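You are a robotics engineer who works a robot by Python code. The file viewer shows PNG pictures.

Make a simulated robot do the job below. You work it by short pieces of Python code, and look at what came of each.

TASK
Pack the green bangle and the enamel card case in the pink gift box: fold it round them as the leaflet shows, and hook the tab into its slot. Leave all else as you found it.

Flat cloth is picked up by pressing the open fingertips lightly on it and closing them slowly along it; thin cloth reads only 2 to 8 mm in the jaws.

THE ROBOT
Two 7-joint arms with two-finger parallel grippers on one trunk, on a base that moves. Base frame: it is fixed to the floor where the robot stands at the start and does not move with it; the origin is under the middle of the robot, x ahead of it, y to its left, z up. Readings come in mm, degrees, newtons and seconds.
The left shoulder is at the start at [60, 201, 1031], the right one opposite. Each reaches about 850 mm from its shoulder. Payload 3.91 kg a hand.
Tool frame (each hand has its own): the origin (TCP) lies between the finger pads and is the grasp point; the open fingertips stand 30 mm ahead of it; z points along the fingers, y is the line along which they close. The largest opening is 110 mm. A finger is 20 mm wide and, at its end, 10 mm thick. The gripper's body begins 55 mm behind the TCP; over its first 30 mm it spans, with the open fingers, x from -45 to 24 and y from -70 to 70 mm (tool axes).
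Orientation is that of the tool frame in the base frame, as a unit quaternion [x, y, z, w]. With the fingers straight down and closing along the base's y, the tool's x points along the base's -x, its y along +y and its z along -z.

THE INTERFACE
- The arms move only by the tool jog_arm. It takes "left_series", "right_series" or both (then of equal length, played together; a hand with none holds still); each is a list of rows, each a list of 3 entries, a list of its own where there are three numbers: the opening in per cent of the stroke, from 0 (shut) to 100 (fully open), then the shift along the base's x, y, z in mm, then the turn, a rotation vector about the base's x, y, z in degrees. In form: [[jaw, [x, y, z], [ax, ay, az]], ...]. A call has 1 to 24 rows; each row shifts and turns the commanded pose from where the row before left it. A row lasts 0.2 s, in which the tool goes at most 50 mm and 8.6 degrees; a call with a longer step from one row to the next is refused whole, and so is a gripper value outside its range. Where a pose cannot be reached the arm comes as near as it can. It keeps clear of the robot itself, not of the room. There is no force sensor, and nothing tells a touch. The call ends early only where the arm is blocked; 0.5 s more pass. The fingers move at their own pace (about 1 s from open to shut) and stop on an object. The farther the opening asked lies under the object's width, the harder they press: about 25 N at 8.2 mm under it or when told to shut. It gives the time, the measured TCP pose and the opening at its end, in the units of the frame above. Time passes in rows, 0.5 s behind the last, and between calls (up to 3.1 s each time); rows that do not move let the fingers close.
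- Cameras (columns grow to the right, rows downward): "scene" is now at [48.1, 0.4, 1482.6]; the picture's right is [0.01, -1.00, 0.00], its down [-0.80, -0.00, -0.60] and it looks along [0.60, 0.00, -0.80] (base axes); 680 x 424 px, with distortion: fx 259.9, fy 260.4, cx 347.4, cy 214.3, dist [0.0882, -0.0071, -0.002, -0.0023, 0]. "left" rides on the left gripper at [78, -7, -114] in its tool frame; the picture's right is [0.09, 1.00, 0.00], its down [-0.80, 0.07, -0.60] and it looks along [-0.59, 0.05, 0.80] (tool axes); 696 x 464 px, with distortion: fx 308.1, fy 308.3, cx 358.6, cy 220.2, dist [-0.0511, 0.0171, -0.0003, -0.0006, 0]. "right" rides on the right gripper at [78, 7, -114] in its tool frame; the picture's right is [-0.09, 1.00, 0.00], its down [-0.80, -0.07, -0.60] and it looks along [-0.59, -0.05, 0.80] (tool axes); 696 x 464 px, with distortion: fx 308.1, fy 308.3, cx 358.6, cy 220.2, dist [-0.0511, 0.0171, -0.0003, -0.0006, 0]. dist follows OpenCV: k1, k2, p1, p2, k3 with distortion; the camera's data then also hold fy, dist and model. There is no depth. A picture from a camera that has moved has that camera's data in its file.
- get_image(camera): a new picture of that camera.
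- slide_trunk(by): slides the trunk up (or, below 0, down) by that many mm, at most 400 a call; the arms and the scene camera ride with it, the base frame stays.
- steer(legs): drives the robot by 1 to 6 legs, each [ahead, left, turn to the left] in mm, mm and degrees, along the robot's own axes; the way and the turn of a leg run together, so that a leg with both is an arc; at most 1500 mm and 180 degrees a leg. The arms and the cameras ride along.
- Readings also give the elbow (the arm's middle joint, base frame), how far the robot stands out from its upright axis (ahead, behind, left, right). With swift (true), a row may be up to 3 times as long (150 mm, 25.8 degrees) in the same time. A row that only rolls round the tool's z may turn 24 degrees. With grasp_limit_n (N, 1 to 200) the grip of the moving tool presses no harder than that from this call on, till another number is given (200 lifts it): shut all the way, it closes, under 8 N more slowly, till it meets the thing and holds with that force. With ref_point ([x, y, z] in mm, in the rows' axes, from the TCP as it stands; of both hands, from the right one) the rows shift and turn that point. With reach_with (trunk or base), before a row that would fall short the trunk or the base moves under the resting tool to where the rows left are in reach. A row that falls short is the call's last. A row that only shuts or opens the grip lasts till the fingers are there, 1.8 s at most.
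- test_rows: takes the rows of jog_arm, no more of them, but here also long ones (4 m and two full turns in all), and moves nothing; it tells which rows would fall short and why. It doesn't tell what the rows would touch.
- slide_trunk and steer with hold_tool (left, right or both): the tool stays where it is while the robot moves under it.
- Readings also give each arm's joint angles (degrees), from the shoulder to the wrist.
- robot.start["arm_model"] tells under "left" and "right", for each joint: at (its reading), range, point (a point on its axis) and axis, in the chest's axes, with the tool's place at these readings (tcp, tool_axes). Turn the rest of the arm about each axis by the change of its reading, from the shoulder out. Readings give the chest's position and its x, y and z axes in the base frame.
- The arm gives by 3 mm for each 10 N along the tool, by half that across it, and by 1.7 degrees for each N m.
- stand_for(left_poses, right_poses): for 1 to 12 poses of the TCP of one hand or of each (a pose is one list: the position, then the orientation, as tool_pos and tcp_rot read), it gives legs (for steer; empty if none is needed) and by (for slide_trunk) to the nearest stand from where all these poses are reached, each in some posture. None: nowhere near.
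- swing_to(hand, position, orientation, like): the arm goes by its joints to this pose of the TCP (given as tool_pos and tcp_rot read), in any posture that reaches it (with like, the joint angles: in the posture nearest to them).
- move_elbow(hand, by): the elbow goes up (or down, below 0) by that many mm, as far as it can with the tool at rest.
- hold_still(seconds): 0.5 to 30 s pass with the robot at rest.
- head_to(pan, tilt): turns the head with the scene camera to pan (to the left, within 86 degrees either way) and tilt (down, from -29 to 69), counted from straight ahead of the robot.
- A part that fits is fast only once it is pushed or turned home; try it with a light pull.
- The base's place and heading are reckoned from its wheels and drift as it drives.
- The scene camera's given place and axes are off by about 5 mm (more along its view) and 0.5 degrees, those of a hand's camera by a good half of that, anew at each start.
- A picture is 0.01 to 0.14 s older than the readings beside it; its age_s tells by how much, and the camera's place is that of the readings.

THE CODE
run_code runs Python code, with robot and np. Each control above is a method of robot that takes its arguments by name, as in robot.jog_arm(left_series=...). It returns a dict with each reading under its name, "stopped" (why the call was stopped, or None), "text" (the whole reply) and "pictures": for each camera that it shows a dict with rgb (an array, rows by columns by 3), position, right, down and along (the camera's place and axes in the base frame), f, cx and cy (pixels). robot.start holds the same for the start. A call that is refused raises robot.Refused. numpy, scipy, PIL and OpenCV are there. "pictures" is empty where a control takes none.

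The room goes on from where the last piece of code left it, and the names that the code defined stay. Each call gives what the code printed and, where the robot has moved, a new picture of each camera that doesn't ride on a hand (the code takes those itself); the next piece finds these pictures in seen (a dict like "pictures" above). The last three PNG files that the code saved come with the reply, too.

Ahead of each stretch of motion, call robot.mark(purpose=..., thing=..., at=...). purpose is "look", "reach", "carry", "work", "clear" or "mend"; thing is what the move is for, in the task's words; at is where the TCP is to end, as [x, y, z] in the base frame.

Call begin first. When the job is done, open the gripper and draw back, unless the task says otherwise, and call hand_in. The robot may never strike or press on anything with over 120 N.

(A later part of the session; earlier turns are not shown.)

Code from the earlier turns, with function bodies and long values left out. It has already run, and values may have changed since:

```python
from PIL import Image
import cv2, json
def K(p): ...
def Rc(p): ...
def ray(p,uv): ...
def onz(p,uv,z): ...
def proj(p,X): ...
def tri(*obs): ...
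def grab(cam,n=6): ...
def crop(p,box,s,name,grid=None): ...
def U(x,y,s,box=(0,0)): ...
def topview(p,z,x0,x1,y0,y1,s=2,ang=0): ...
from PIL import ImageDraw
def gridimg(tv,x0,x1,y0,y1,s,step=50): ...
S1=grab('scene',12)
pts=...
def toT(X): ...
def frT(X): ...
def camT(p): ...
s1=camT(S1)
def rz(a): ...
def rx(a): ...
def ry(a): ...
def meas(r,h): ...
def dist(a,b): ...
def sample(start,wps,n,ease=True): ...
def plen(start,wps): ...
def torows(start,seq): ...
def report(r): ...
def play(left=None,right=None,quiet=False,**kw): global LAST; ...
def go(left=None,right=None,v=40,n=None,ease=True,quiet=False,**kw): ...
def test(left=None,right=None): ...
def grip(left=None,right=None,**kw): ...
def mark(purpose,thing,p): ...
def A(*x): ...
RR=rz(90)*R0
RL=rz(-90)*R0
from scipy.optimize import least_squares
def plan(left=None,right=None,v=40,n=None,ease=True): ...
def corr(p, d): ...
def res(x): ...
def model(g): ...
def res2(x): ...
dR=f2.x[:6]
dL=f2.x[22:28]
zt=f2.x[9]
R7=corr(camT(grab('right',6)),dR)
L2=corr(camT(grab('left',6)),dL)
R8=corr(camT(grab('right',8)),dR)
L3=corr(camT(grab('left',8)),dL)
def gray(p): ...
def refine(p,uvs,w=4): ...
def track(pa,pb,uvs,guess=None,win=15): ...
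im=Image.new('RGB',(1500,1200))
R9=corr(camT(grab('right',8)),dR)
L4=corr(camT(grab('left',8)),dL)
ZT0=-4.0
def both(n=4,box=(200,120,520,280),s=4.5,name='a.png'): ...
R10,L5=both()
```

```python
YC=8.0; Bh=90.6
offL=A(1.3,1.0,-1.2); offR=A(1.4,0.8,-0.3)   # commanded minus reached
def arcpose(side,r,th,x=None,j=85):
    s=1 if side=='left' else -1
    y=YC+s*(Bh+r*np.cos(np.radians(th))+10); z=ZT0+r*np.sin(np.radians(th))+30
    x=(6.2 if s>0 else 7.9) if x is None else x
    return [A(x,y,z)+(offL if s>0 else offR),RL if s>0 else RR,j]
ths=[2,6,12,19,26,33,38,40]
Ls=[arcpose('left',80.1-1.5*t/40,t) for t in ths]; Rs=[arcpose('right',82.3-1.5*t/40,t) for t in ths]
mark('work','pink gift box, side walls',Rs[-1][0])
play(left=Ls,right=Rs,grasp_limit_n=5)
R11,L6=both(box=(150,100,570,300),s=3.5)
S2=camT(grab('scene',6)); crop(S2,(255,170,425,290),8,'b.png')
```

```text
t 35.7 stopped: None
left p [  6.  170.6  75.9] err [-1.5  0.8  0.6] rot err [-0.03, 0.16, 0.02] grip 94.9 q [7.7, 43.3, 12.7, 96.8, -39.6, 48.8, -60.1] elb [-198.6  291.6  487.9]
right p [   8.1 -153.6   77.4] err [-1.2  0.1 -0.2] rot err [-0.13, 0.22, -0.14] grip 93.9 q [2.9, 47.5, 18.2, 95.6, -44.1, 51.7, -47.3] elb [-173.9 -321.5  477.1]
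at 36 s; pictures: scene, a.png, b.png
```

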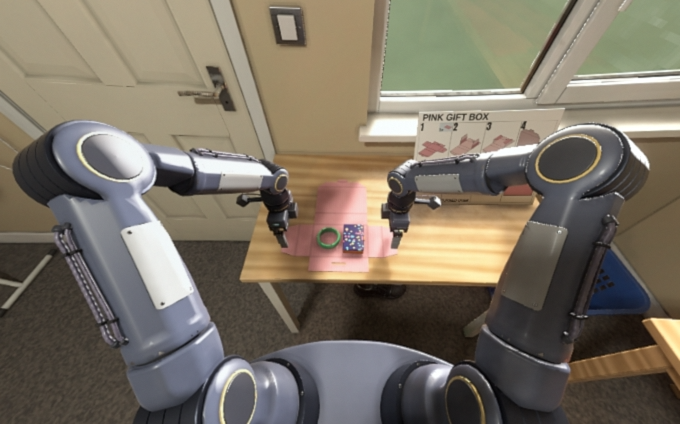

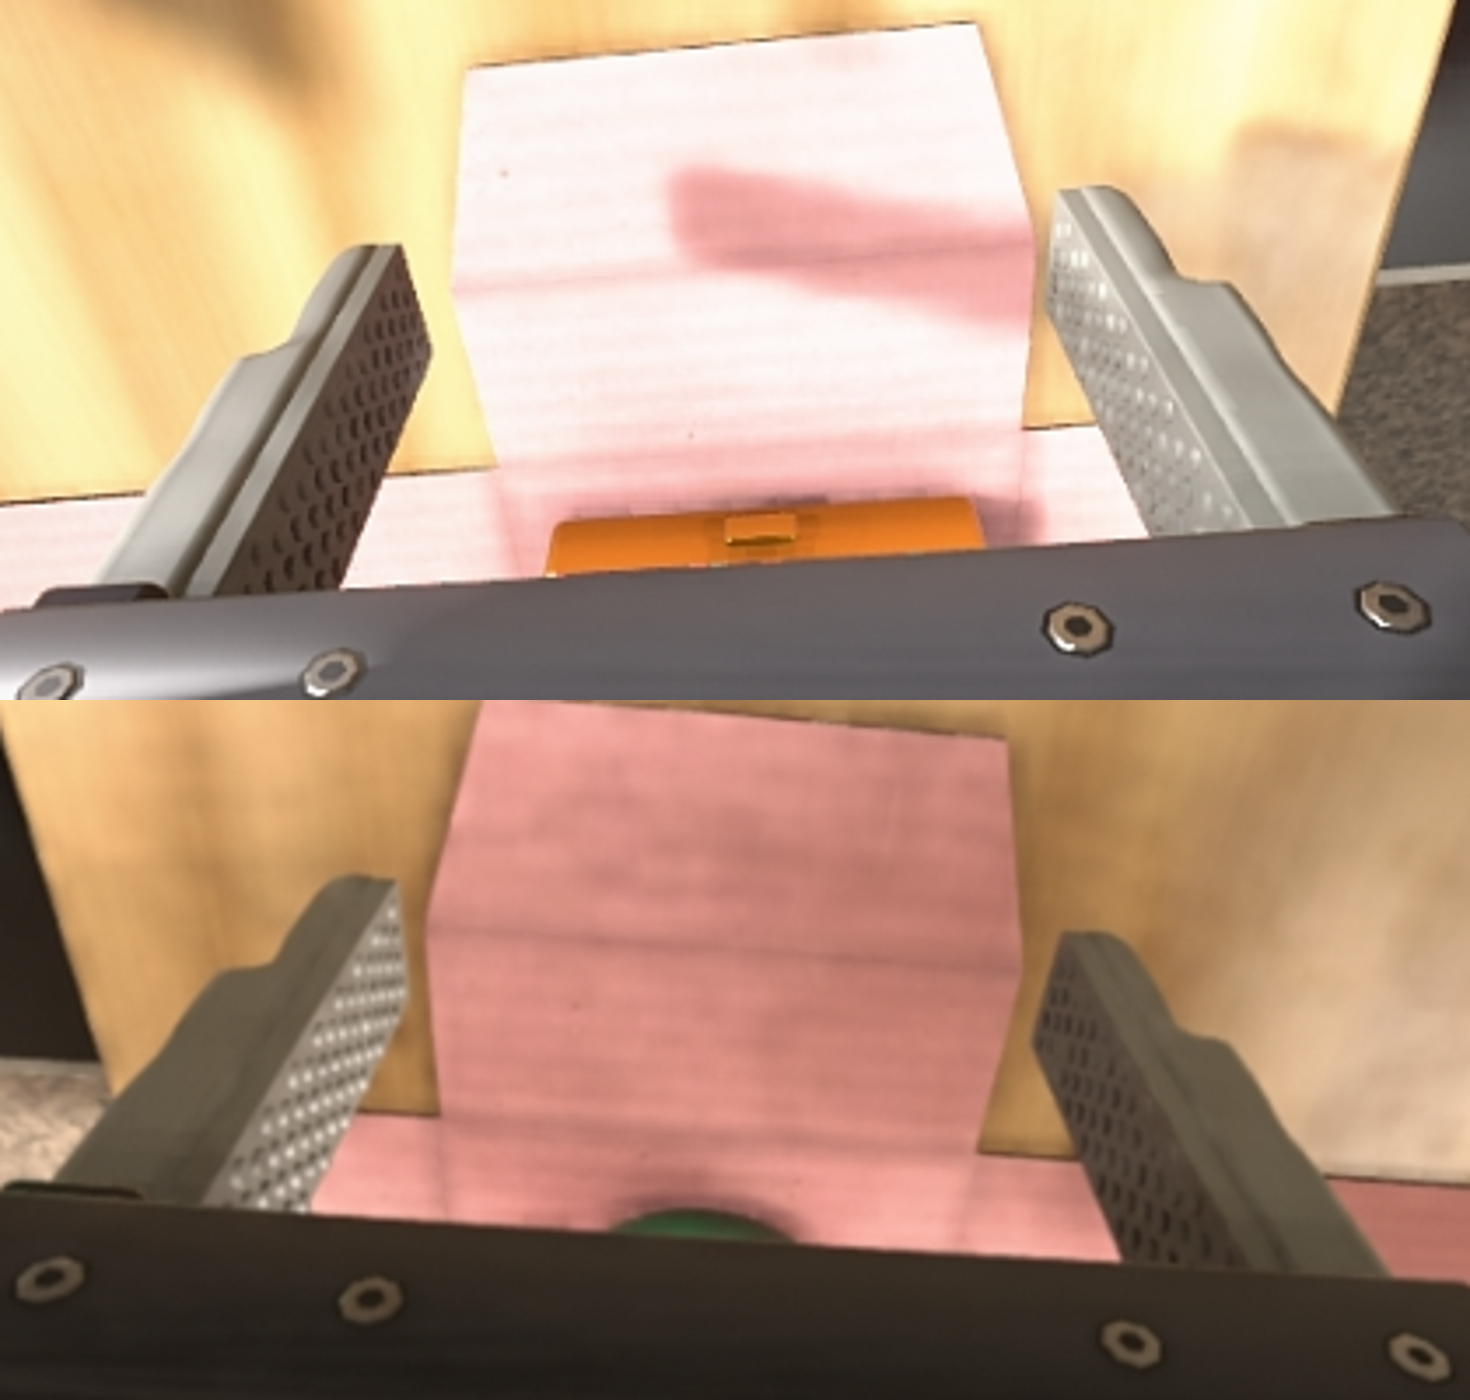

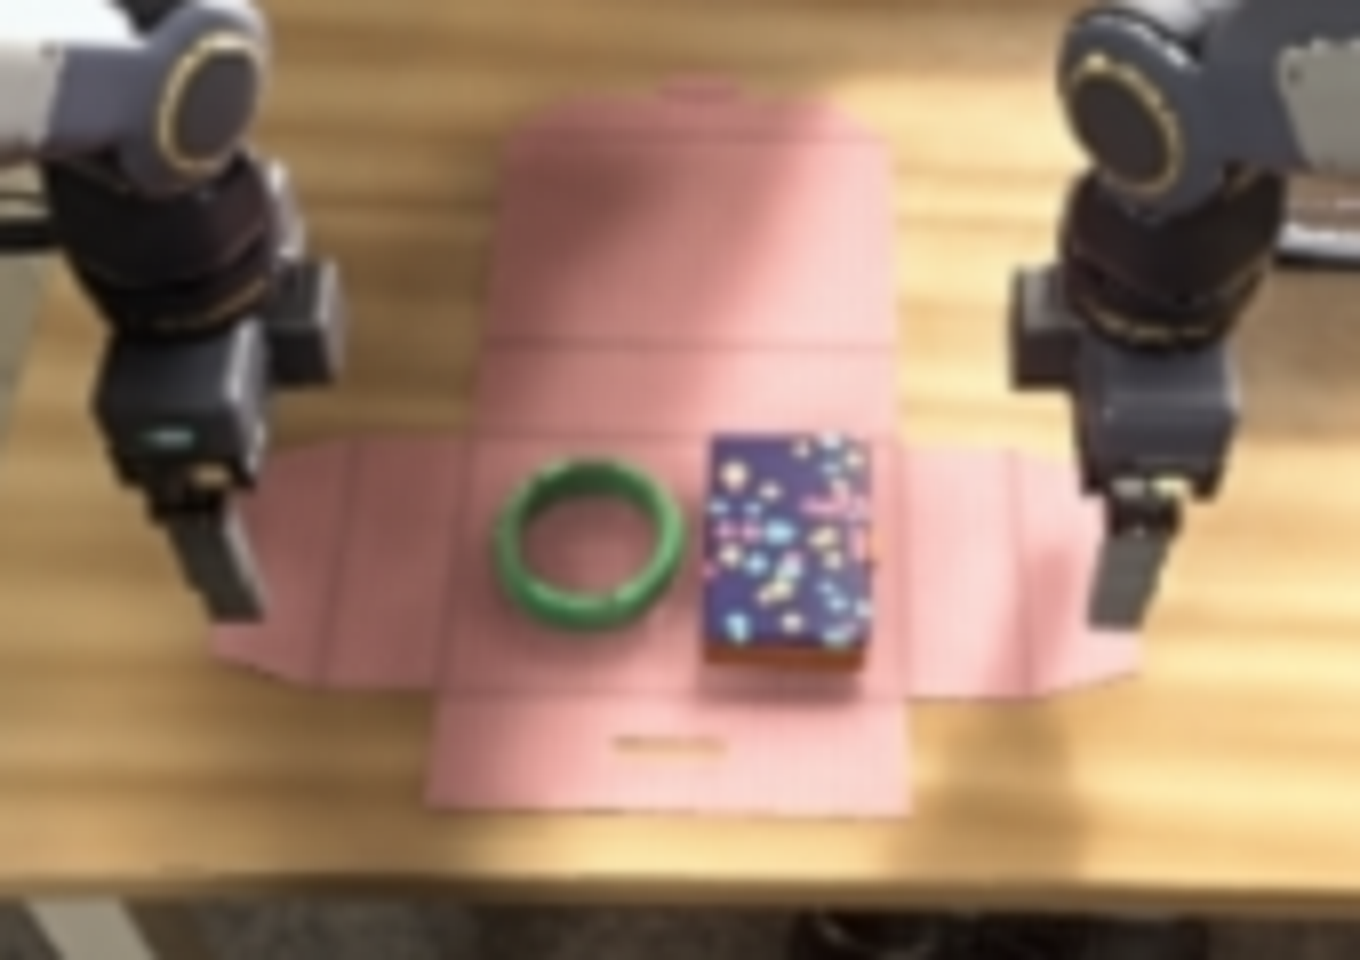

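```python
bx=(150,100)
print([onz(R11,U(*uv,3.5,bx),-3) for uv in[(467,69),(975,23),(452,292),(1034,238),(497,467),(1023,429)]])
print([onz(L6,U(uv[0],uv[1]-700,3.5,bx),-3) for uv in[(1007,742),(426,925),(1022,970),(440,1115),(976,1152)]])
print([onz(R7,U(*uv,2),-3) for uv in[(549,359),(883,332)]],[onz(L2,U(*uv,2),-3) for uv in[(547,321),(886,343)]])
im=Image.new('RGB',(1440,1440))
for i,(p,bb) in enumerate([(R10,(250,160,290,220)),(R10,(430,145,470,205)),(L5,(245,140,285,200)),(L5,(430,160,470,220))]):
    im.paste(Image.fromarray(p['rgb']).crop((bb[0]-10,bb[1],bb[2]+10,bb[3])).resize((720,720),Image.BICUBIC),((i%2)*720,(i//2)*720))
im.save('a.png')
```

```text
[array([  52.1, -171.9,   -3. ]), array([ -38.6, -171.8,   -3. ]), array([  65.6, -127.2,   -3. ]), array([ -52. , -128.6,   -3. ]), array([ 66.3, -81.5,  -3. ]), array([-53.2, -81.1,  -3. ])]
[array([ 52.6, 191.9,  -3. ]), array([-52.6, 147.4,  -3. ]), array([ 65.9, 147.6,  -3. ]), array([-53.4, 101.2,  -3. ]), array([ 66.5, 101.5,  -3. ])]
[array([  52.9, -176.7,   -3. ]), array([ -37.6, -176.6,   -3. ])] [array([-39.4, 190.8,  -3. ]), array([ 51.3, 192. ,  -3. ])]
at 36 s; pictures: a.png
```

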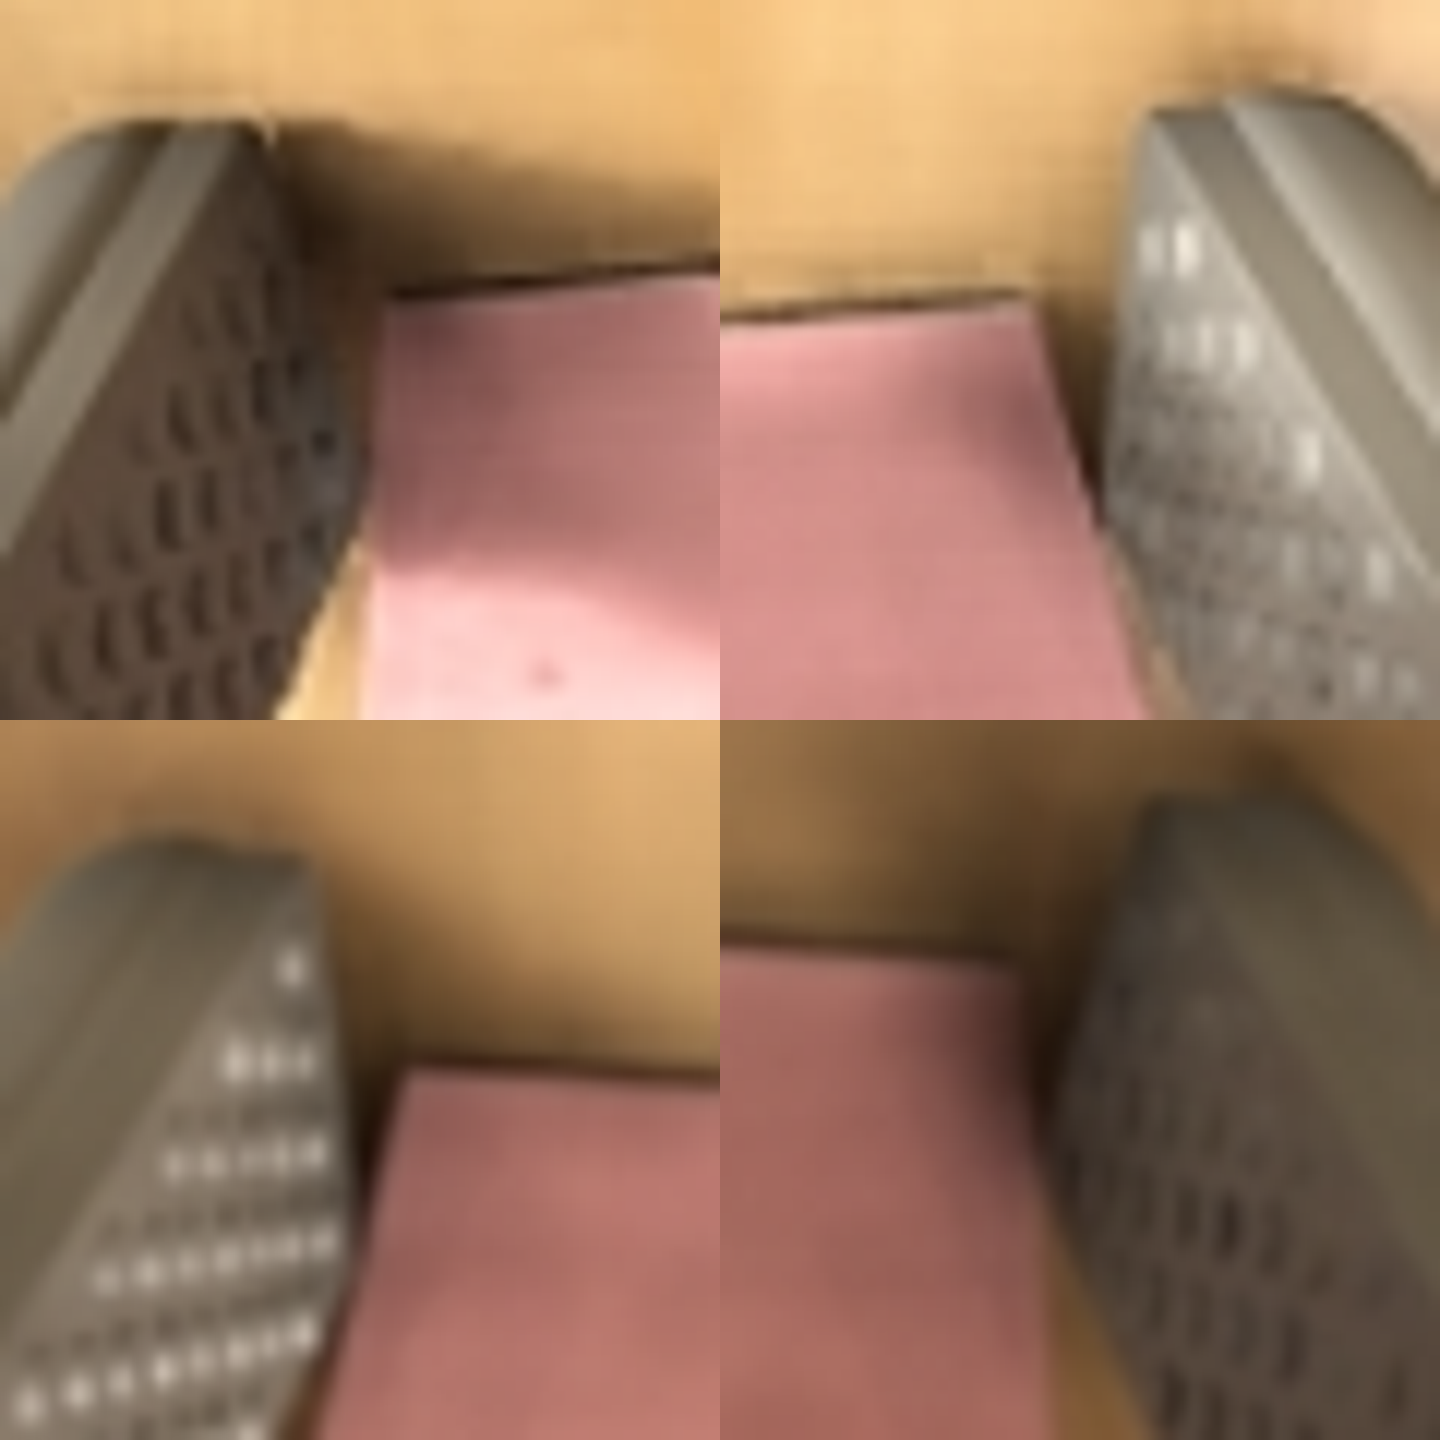

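```python
S2=camT(grab('scene',12))
def tmatch(pa,pb,box):
    a=gray(pa); b=gray(pb); x0,y0,x1,y1=box
    W_=np.eye(2,3,dtype=np.float32); W_[0,2]=x0; W_[1,2]=y0
    cc,W_=cv2.findTransformECC(a[y0:y1,x0:x1],b,W_,cv2.MOTION_TRANSLATION,(3,100,1e-6),None,1); return np.round([W_[0,2]-x0,W_[1,2]-y0,cc],2).tolist()
for n_,bx_ in dict(frontL=(303,258,330,275),frontR=(355,262,378,276),lid=(310,176,368,200),tblcorner=(232,268,262,290),leaf=(408,106,470,135),door=(180,70,240,115)).items(): print(n_,tmatch(S1,S2,bx_))
r_=robot.hold_still(seconds=0.5); report(r_)
```

```text
frontL [1.06, 0.33, 0.99]
frontR [9.61, 22.36, 0.36]
lid [-0.37, -0.11, 0.89]
tblcorner [0.11, 0.29, 0.98]
leaf [0.14, 0.13, 0.99]
door [-0.12, 0.01, 1.0]
t 36.2 stopped: None
left p [  5.9 170.8  76.1] err [-1.6  1.   0.8] rot err [0.03, 0.25, 0.02] grip 97.8 q [7.8, 43.2, 12.7, 96.8, -39.5, 48.9, -60.2] elb [-201.5  285.9  487.8]
right p [   8.  -153.4   77.7] err [-1.3  0.3  0.1] rot err [-0.13, 0.22, -0.14] grip 93.9 q [2.9, 47.5, 18.2, 95.6, -44.1, 51.7, -47.3] elb [-173.9 -321.5  477.1]
at 36 s; pictures: scene
```

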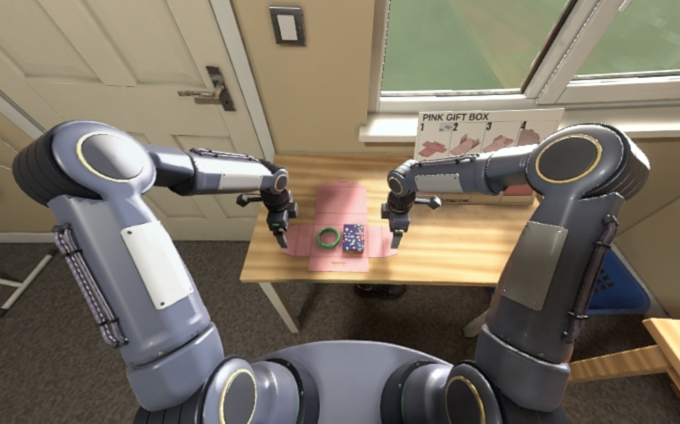

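```python
bx=(275,175,410,285)
a=np.array(Image.fromarray(S1['rgb']).crop(bx).resize((1080,880),Image.BICUBIC)).astype(float); b_=np.array(Image.fromarray(S2['rgb']).crop(bx).resize((1080,880),Image.BICUBIC)).astype(float)
def pink(a): return np.clip((a[...,2]/(a[...,1]+1)-0.7)/0.3,0,1)*255
Image.fromarray(np.dstack([pink(a),pink(b_),pink(b_)]).astype(np.uint8)).save('a.png')
R12,L7=both(box=(150,100,570,300),s=3.5,name='b.png')
```

```text
at 36 s; pictures: a.png, b.png
```

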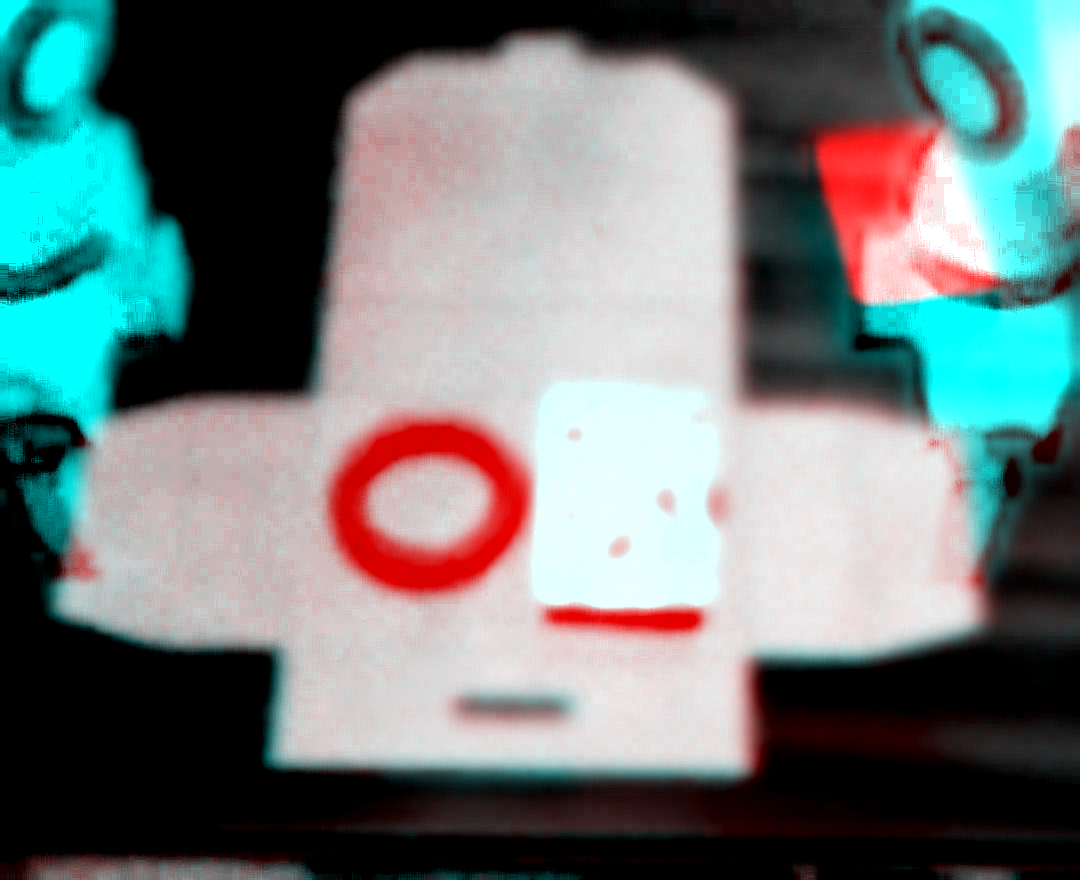

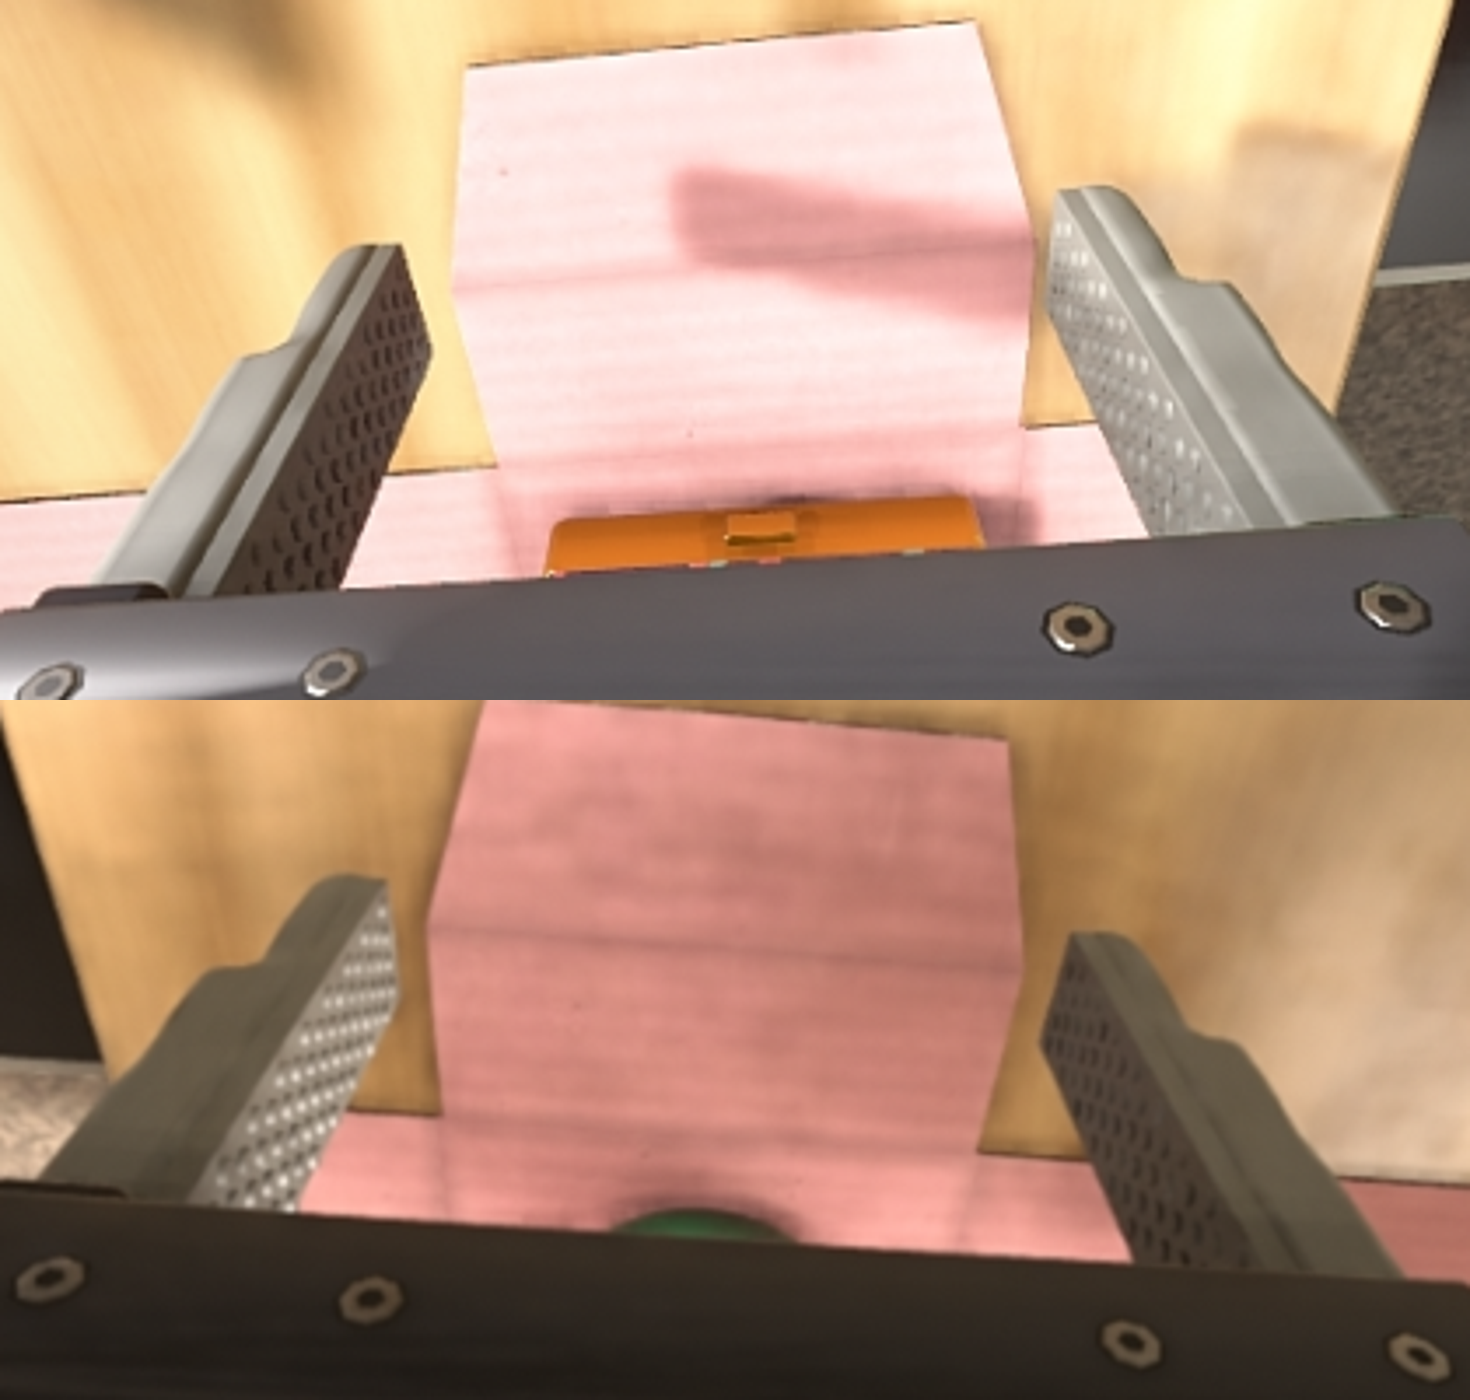

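```python
YC=10.0
RLi=rx(2.5)*RL; RRi=rx(-2.5)*RR
print(RLi.as_matrix()[:,2],RRi.as_matrix()[:,2])
```

```text
[ 0.  0. -1.] [ 0. -0. -1.]
at 36 s; pictures: none, as the robot has not moved
```

```python
def tp(pt,R,loc,j): return [np.array(pt,float)-R.apply(loc),R,j]
def arc2(side,r,th,j,dz=0):
    s=1 if side=='left' else -1
    pt=A(6.7,YC+s*(Bh+r*np.cos(np.radians(th))),(-3.4 if s>0 else -4.1)+r*np.sin(np.radians(th))+dz)+(offL if s>0 else offR)
    return tp(pt,RLi if s>0 else RRi,(-10,0,30),j)
mark('mend','pink gift box, side flaps',arc2('right',81,0,100)[0])
go(left=[arc2('left',81,0,100,22),arc2('left',81,0,100,-1.8)],right=[arc2('right',81,0,100,22),arc2('right',81,0,100,-1.8)],n=6,grasp_limit_n=8.5)
rr=grip(left=0,right=0)
R13,L8=both()
```

```text
t 38.2 stopped: None
left p [  7.1 190.8  26.8] err [-0.9 -0.5  2.8] rot err [-0.02, 0.03, 0.02] grip 109.6 q [8.4, 48.9, 8.2, 96.0, -44.4, 43.3, -58.4] elb [-176.1  284.2  463.3]
right p [   6.4 -169.9   27.3] err [-1.7 -0.4  3.1] rot err [0.08, 0.06, -0.08] grip 109.5 q [2.9, 53.0, 13.5, 95.7, -49.0, 46.3, -44.8] elb [-152.7 -311.   455.6]
t 40.0 stopped: None
left p [  7.2 190.8  26.8] err [-0.8 -0.5  2.8] rot err [-0.18, -0.0, 0.02] grip 96.6 q [8.4, 48.9, 8.2, 95.9, -44.3, 43.3, -58.4] elb [-177.3  286.1  463.2]
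right p [   8.3 -169.9   26.7] err [ 0.2 -0.4  2.5] rot err [-0.08, 0.03, -0.08] grip 97.9 q [2.8, 53.1, 13.5, 95.5, -49.0, 46.4, -44.7] elb [-151.3 -312.1  454.5]
at 40 s; pictures: scene, a.png
```

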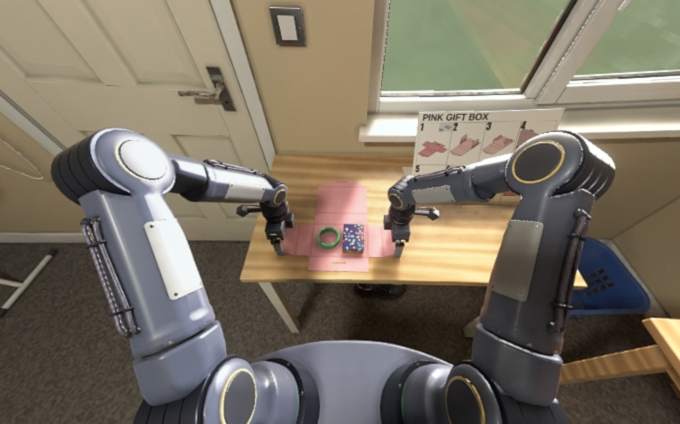

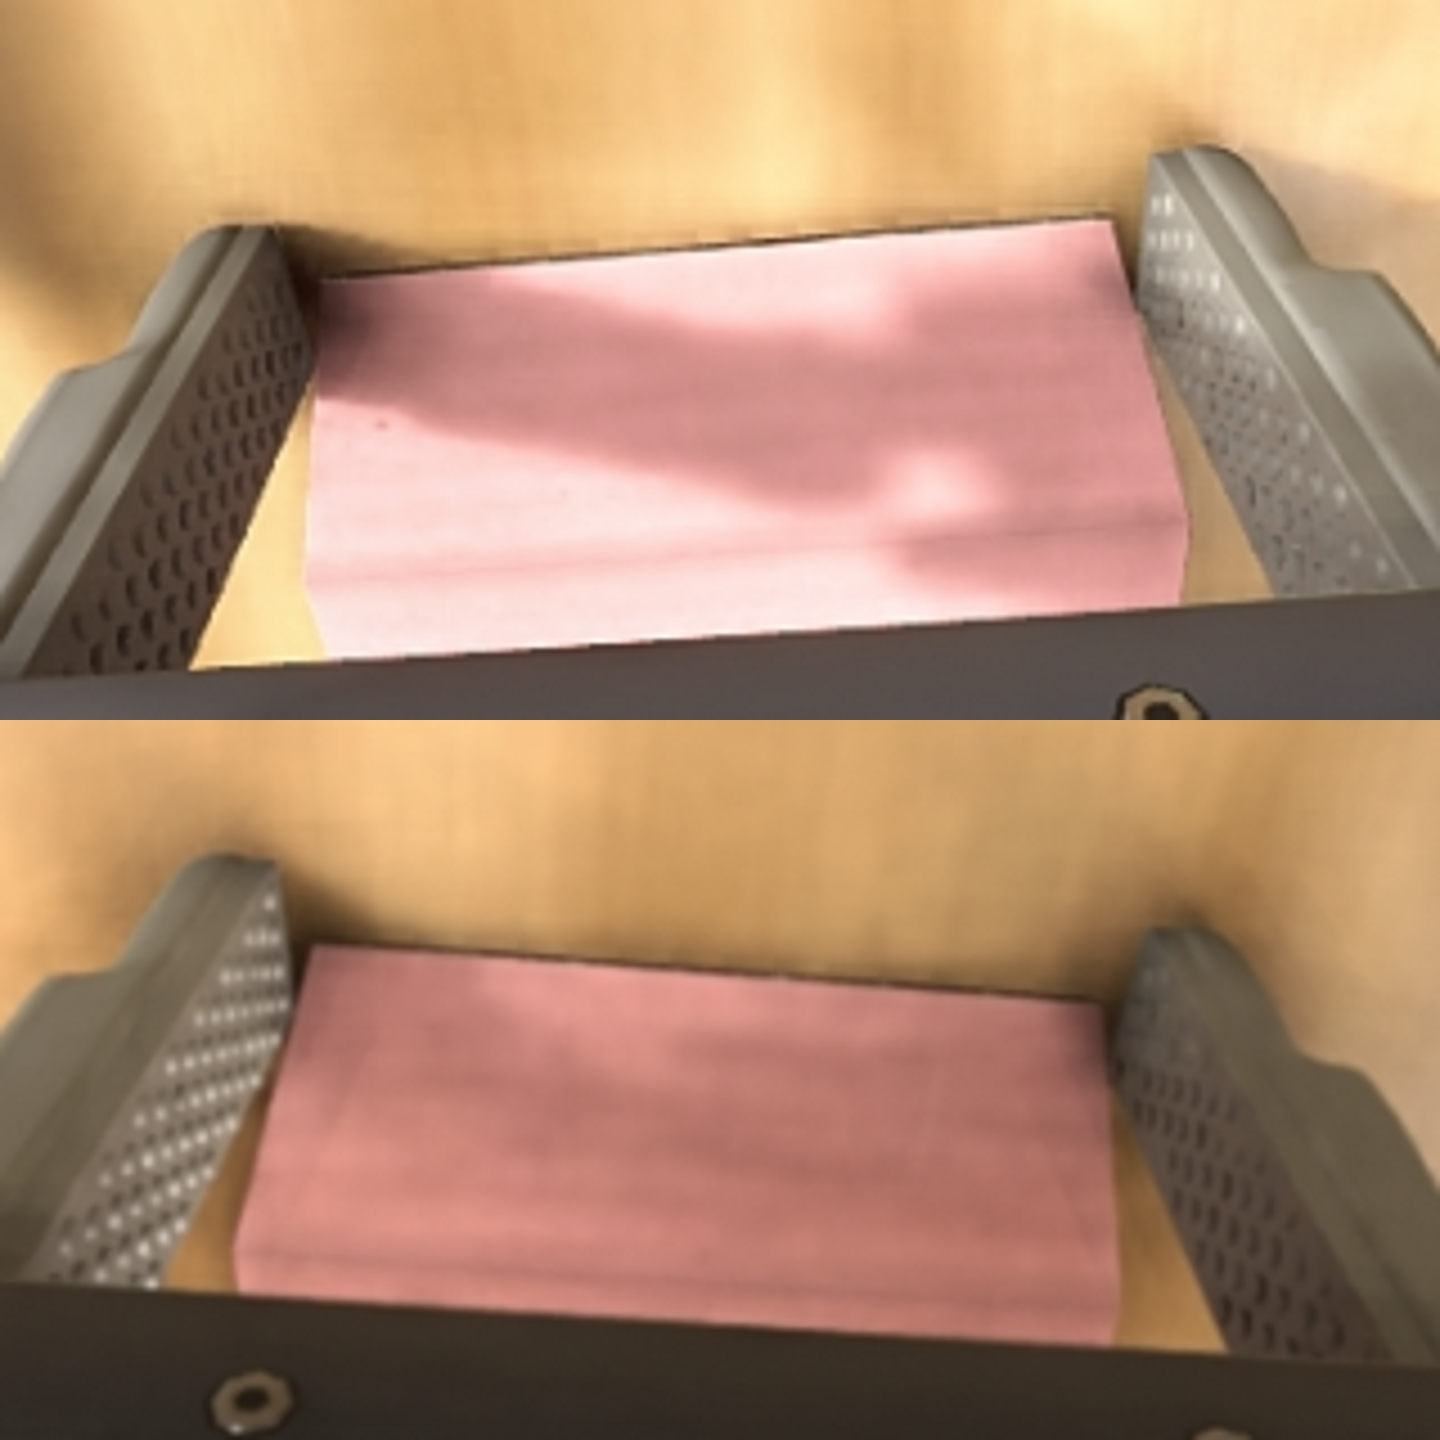

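```python
ths=[3,12,25,38,49,55]
Ls=[arc2('left',81.5-0.045*t,t,0) for t in ths]; Rs=[arc2('right',80.8-0.045*t,t,0) for t in ths]
mark('work','pink gift box, side walls',Rs[-1][0])
play(left=Ls,right=Rs)
R14,L9=both(box=(150,60,570,280),s=3.3)
S3=camT(grab('scene',6)); crop(S3,(255,170,425,290),8,'b.png')
```

```text
t 41.9 stopped: None
left p [  6.9 156.2  91.8] err [-1.1  0.6  1.3] rot err [0.04, 0.12, 0.34] grip 95.4 q [4.5, 42.7, 12.9, 96.1, -40.9, 52.2, -56.3] elb [-198.9  272.2  494.1]
right p [   6.3 -133.8   92.1] err [-1.8 -0.4  1.9] rot err [-0.2, 0.25, 0.01] grip 97.0 q [-2.1, 47.6, 17.2, 94.0, -43.8, 55.4, -44.4] elb [-175.7 -298.3  485.1]
at 42 s; pictures: scene, a.png, b.png
```

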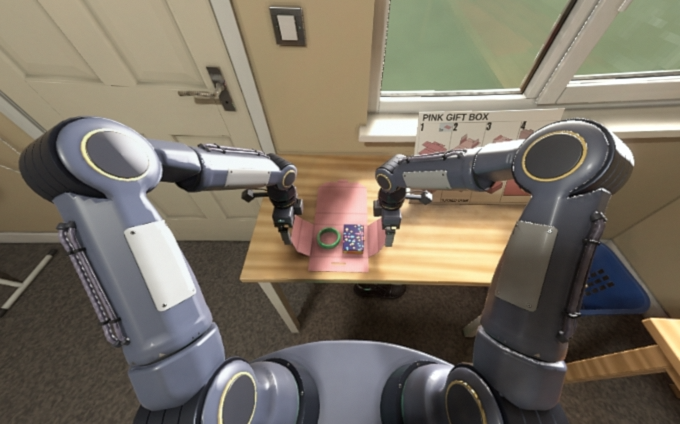

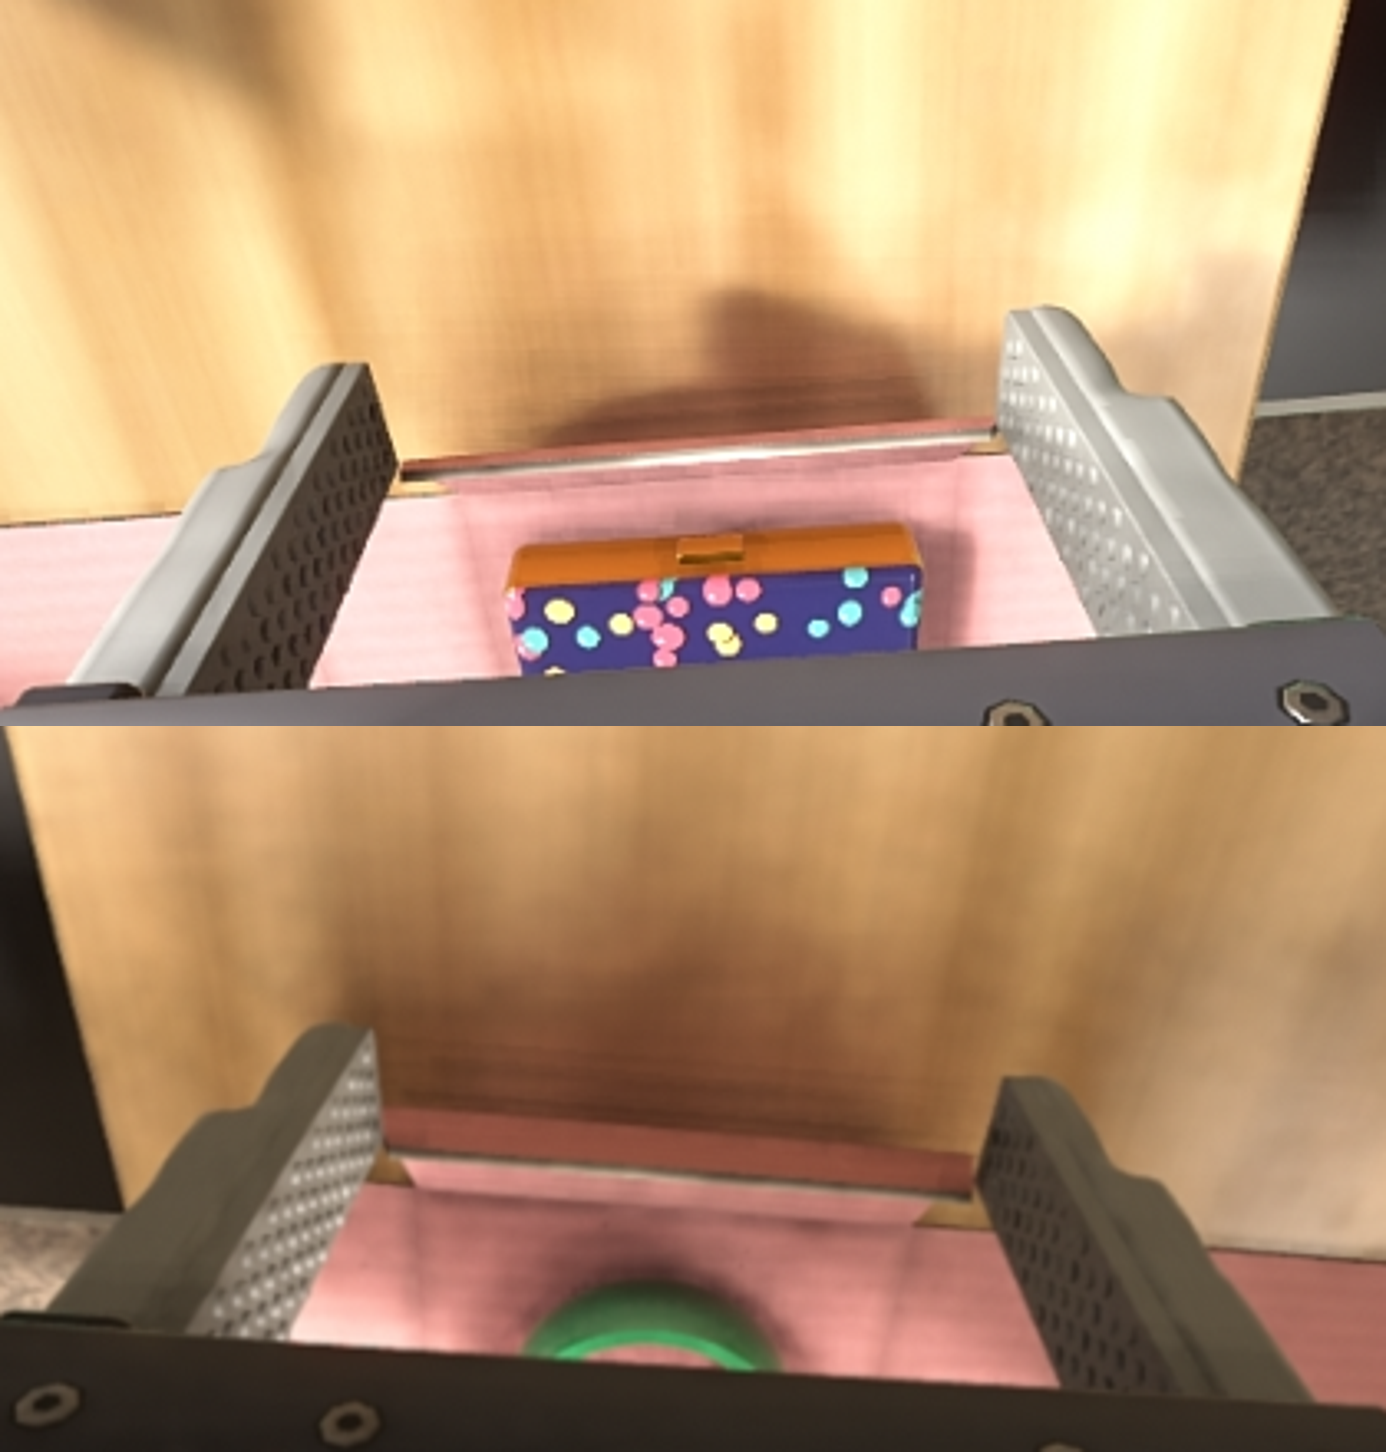

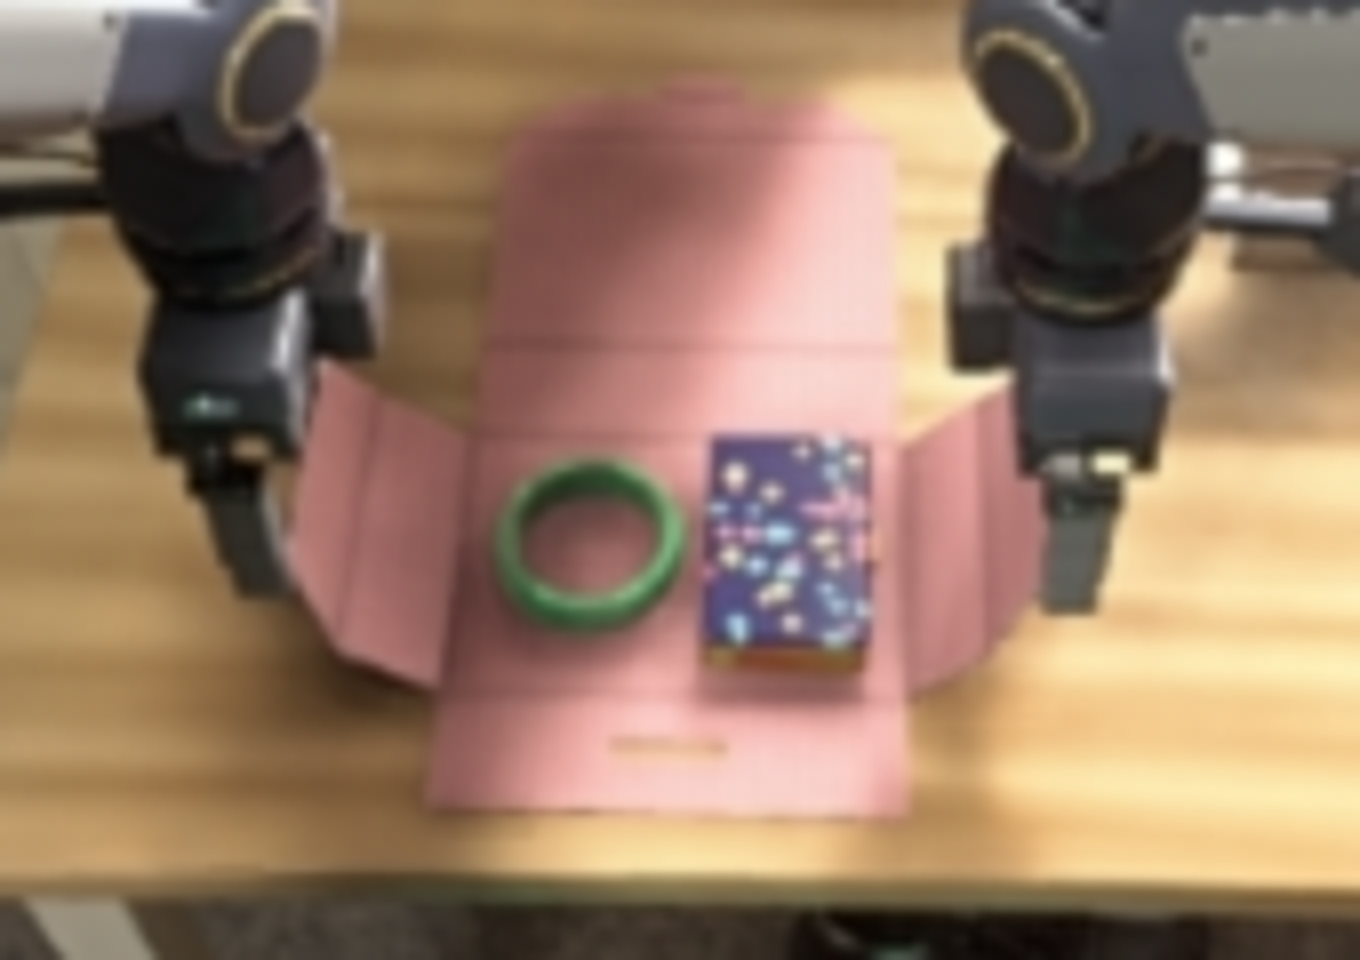

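```python
G=dict(a=60.6,b=90.6,H=46.8,F=45.0,ft=45.6,sw=59.5,Hf=47.3,Hb=49.0,L=123.0,lip=26.0,lipw=62.0,tab=14.5,tabw=19.7,tabt=15.0,s1=19.5,s2=24.9,slw=21.9)
ST=dict(cx=6.7,cy=10.0,th=0.0,z=-3.3,wl=45,fl=20,wr=45,fr=20,wf=0,wb=0,lid=0,lip=0,tab=0)
def boxpts(st,g=None):
    g=g or G; P={}; c=lambda d:np.cos(np.radians(d)); s=lambda d:np.sin(np.radians(d))
    for sg,n,w,f_ in((1,'l',st['wl'],st['fl']),(-1,'r',st['wr'],st['fr'])):
        y1=g['b']+g['H']*c(w); z1=g['H']*s(w); y2=y1+g['F']*c(w+f_); z2=z1+g['F']*s(w+f_)
        for sx,m in((1,'F'),(-1,'N')):
            P[n+'b'+m]=(sx*g['sw'],sg*g['b'],0); P[n+'w'+m]=(sx*g['sw'],sg*y1,z1); P[n+'f'+m]=(sx*g['ft'],sg*y2,z2)
    for sg,m in((1,'L'),(-1,'R')):
        P['bN'+m]=(-g['a'],sg*g['b'],0); P['bF'+m]=(g['a'],sg*g['b'],0)
        fw=lambda d,y:(-g['a']-d*c(st['wf']),sg*y,d*s(st['wf']))
        P['fw'+m]=fw(g['Hf'],g['b']); P['s1'+m]=fw(g['s1'],g['slw']); P['s2'+m]=fw(g['s2'],g['slw'])
        x,z,t=g['a'],0,0
        for nm,ln,an,hw in(('bw',g['Hb'],st['wb'],g['b']),('lid',g['L'],st['lid'],g['b']),('lip',g['lip'],st['lip'],g['lipw'])):
            t+=an; x+=ln*c(t); z+=ln*s(t); P[nm+m]=(x,sg*hw,z)
        P['tb'+m]=(x,sg*g['tabw'],z); t+=st['tab']
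        P['ts'+m]=(x+7*c(t),sg*g['tabw'],z+7*s(t)); P['tt'+m]=(x+g['tab']*c(t),sg*g['tabt'],z+g['tab']*s(t))
    Rb=rz(st['th']); o=A(st['cx'],st['cy'],st['z'])
    return {k:Rb.apply(v)+o for k,v in P.items()}
POLY=[['bNL','bNR','bFR','bFL'],['lbN','lwN','lwF','lbF'],['lwN','lfN','lfF','lwF'],['rbN','rwN','rwF','rbF'],['rwN','rfN','rfF','rwF'],['bNL','fwL','fwR','bNR'],['s1L','s2L','s2R','s1R'],['bFL','bwL','bwR','bFR'],['bwL','lidL','lidR','bwR'],['lidL','lipL','lipR','lidR'],['tbL','tsL','ttL','ttR','tsR','tbR']]
def overlay(p,st,box,s,name=None,draw=True):
    im=Image.fromarray(p['rgb']).crop(box); im=im.resize((int(im.width*s),int(im.height*s)),Image.BICUBIC); d=ImageDraw.Draw(im,'RGBA'); P=boxpts(st)
    if draw:
      for poly in POLY:
        for k1,k2 in zip(poly,poly[1:]+poly[:1]):
            X=np.linspace(P[k1],P[k2],8); cc=(X-p['position'])@Rc(p).T
            X=X[(cc[:,2]>20)&(np.hypot(cc[:,0],cc[:,1])<1.7*cc[:,2])]
            if len(X)>1: d.line([tuple(q) for q in (proj(p,X)-box[:2]+.5)*s-.5],fill=(0,255,255,200),width=1)
    if name: im.save(name)
    return im
def fit(st,free,ob):
    def rs(x):
        s=dict(st,**dict(zip(free,x))); P=boxpts(s); return np.concatenate([proj(p,P[k])[0]-uv for p,k,uv in ob])
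    f=least_squares(rs,[st[k] for k in free]); print({k:round(float(v),1) for k,v in zip(free,f.x)},'res',np.round(f.fun,1).tolist()); return dict(st,**dict(zip(free,map(float,f.x))))
# scene camera correction from the flat blank
flat=dict(ST,cx=7.4,cy=8.0,th=0.3,wl=0,fl=0,wr=0,fr=0); P=boxpts(flat)
mp=dict(bNL='bNL',bNR='bNR',bFL='bFL',bFR='bFR',fwL='fwL',fwR='fwR',lidL='bwL',lidR='bwR',lipL='lidL',lipR='lidR',rfN='rfN',rfF='rfF',lfN='lfN',lfF='lfF',rwN='rwN',rwF='rwF',lwN='lwN',lwF='lwF')
fs=least_squares(lambda d:np.r_[np.concatenate([(proj(corr(s1,d),P[v])[0]-U(*pts[k],9,(270,165)))/.4 for k,v in mp.items()]),d[:3]/[5,5,8],d[3:]/.5],np.zeros(6)); dS=fs.x; print(np.round(dS,2).tolist(),np.round(fs.fun*.4,1).tolist())
def scene(n=8): return corr(camT(grab('scene',n)),dS)
S3=scene(); bx=(255,170)
ST=fit(ST,['cx','cy','th','wl','wr'],[(S3,k,U(*uv,8,bx)) for k,uv in dict(fwL=(424,806),fwR=(910,818),bNL=(438,690),bNR=(908,698),bFL=(468,437),bFR=(902,443),lwN=(338,655),lwF=(385,398),rwN=(985,668),rwF=(974,402)).items()])
ST['fl']=25;ST['fr']=20
overlay(S3,ST,(255,170,425,290),8,'a.png'); overlay(R14,ST,(230,130,500,250),5,'b.png'); overlay(L9,ST,(230,130,500,250),5,'c.png')
```

```text
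[-3.93, -0.67, -0.13, 0.24, -0.29, -0.27] [-0.4, 0.2, 0.2, -0.1, 0.4, 0.0, -0.2, -0.1, -0.1, 0.5, -0.0, -0.4, -0.5, -0.0, 0.2, -0.2, 0.3, 0.1, 0.2, 0.3, -0.1, 0.1, 0.0, -0.5, 0.1, 0.1, -0.3, -0.4, -0.2, 0.0, -0.2, 0.2, 0.0, 0.4, 0.6, -0.3, -0.3, -0.1, -0.0, 0.2, -0.2, -0.2]
{'cx': 5.0, 'cy': 10.2, 'th': -0.4, 'wl': 42.5, 'wr': 52.6} res [-0.1, 0.4, -0.1, 0.3, 0.1, 0.6, -0.2, 0.9, 0.5, 0.1, -0.2, 0.5, -0.2, -0.6, -0.7, -0.5, 0.5, -1.3, 0.3, -0.4]
at 42 s; pictures: a.png, b.png, c.png
```

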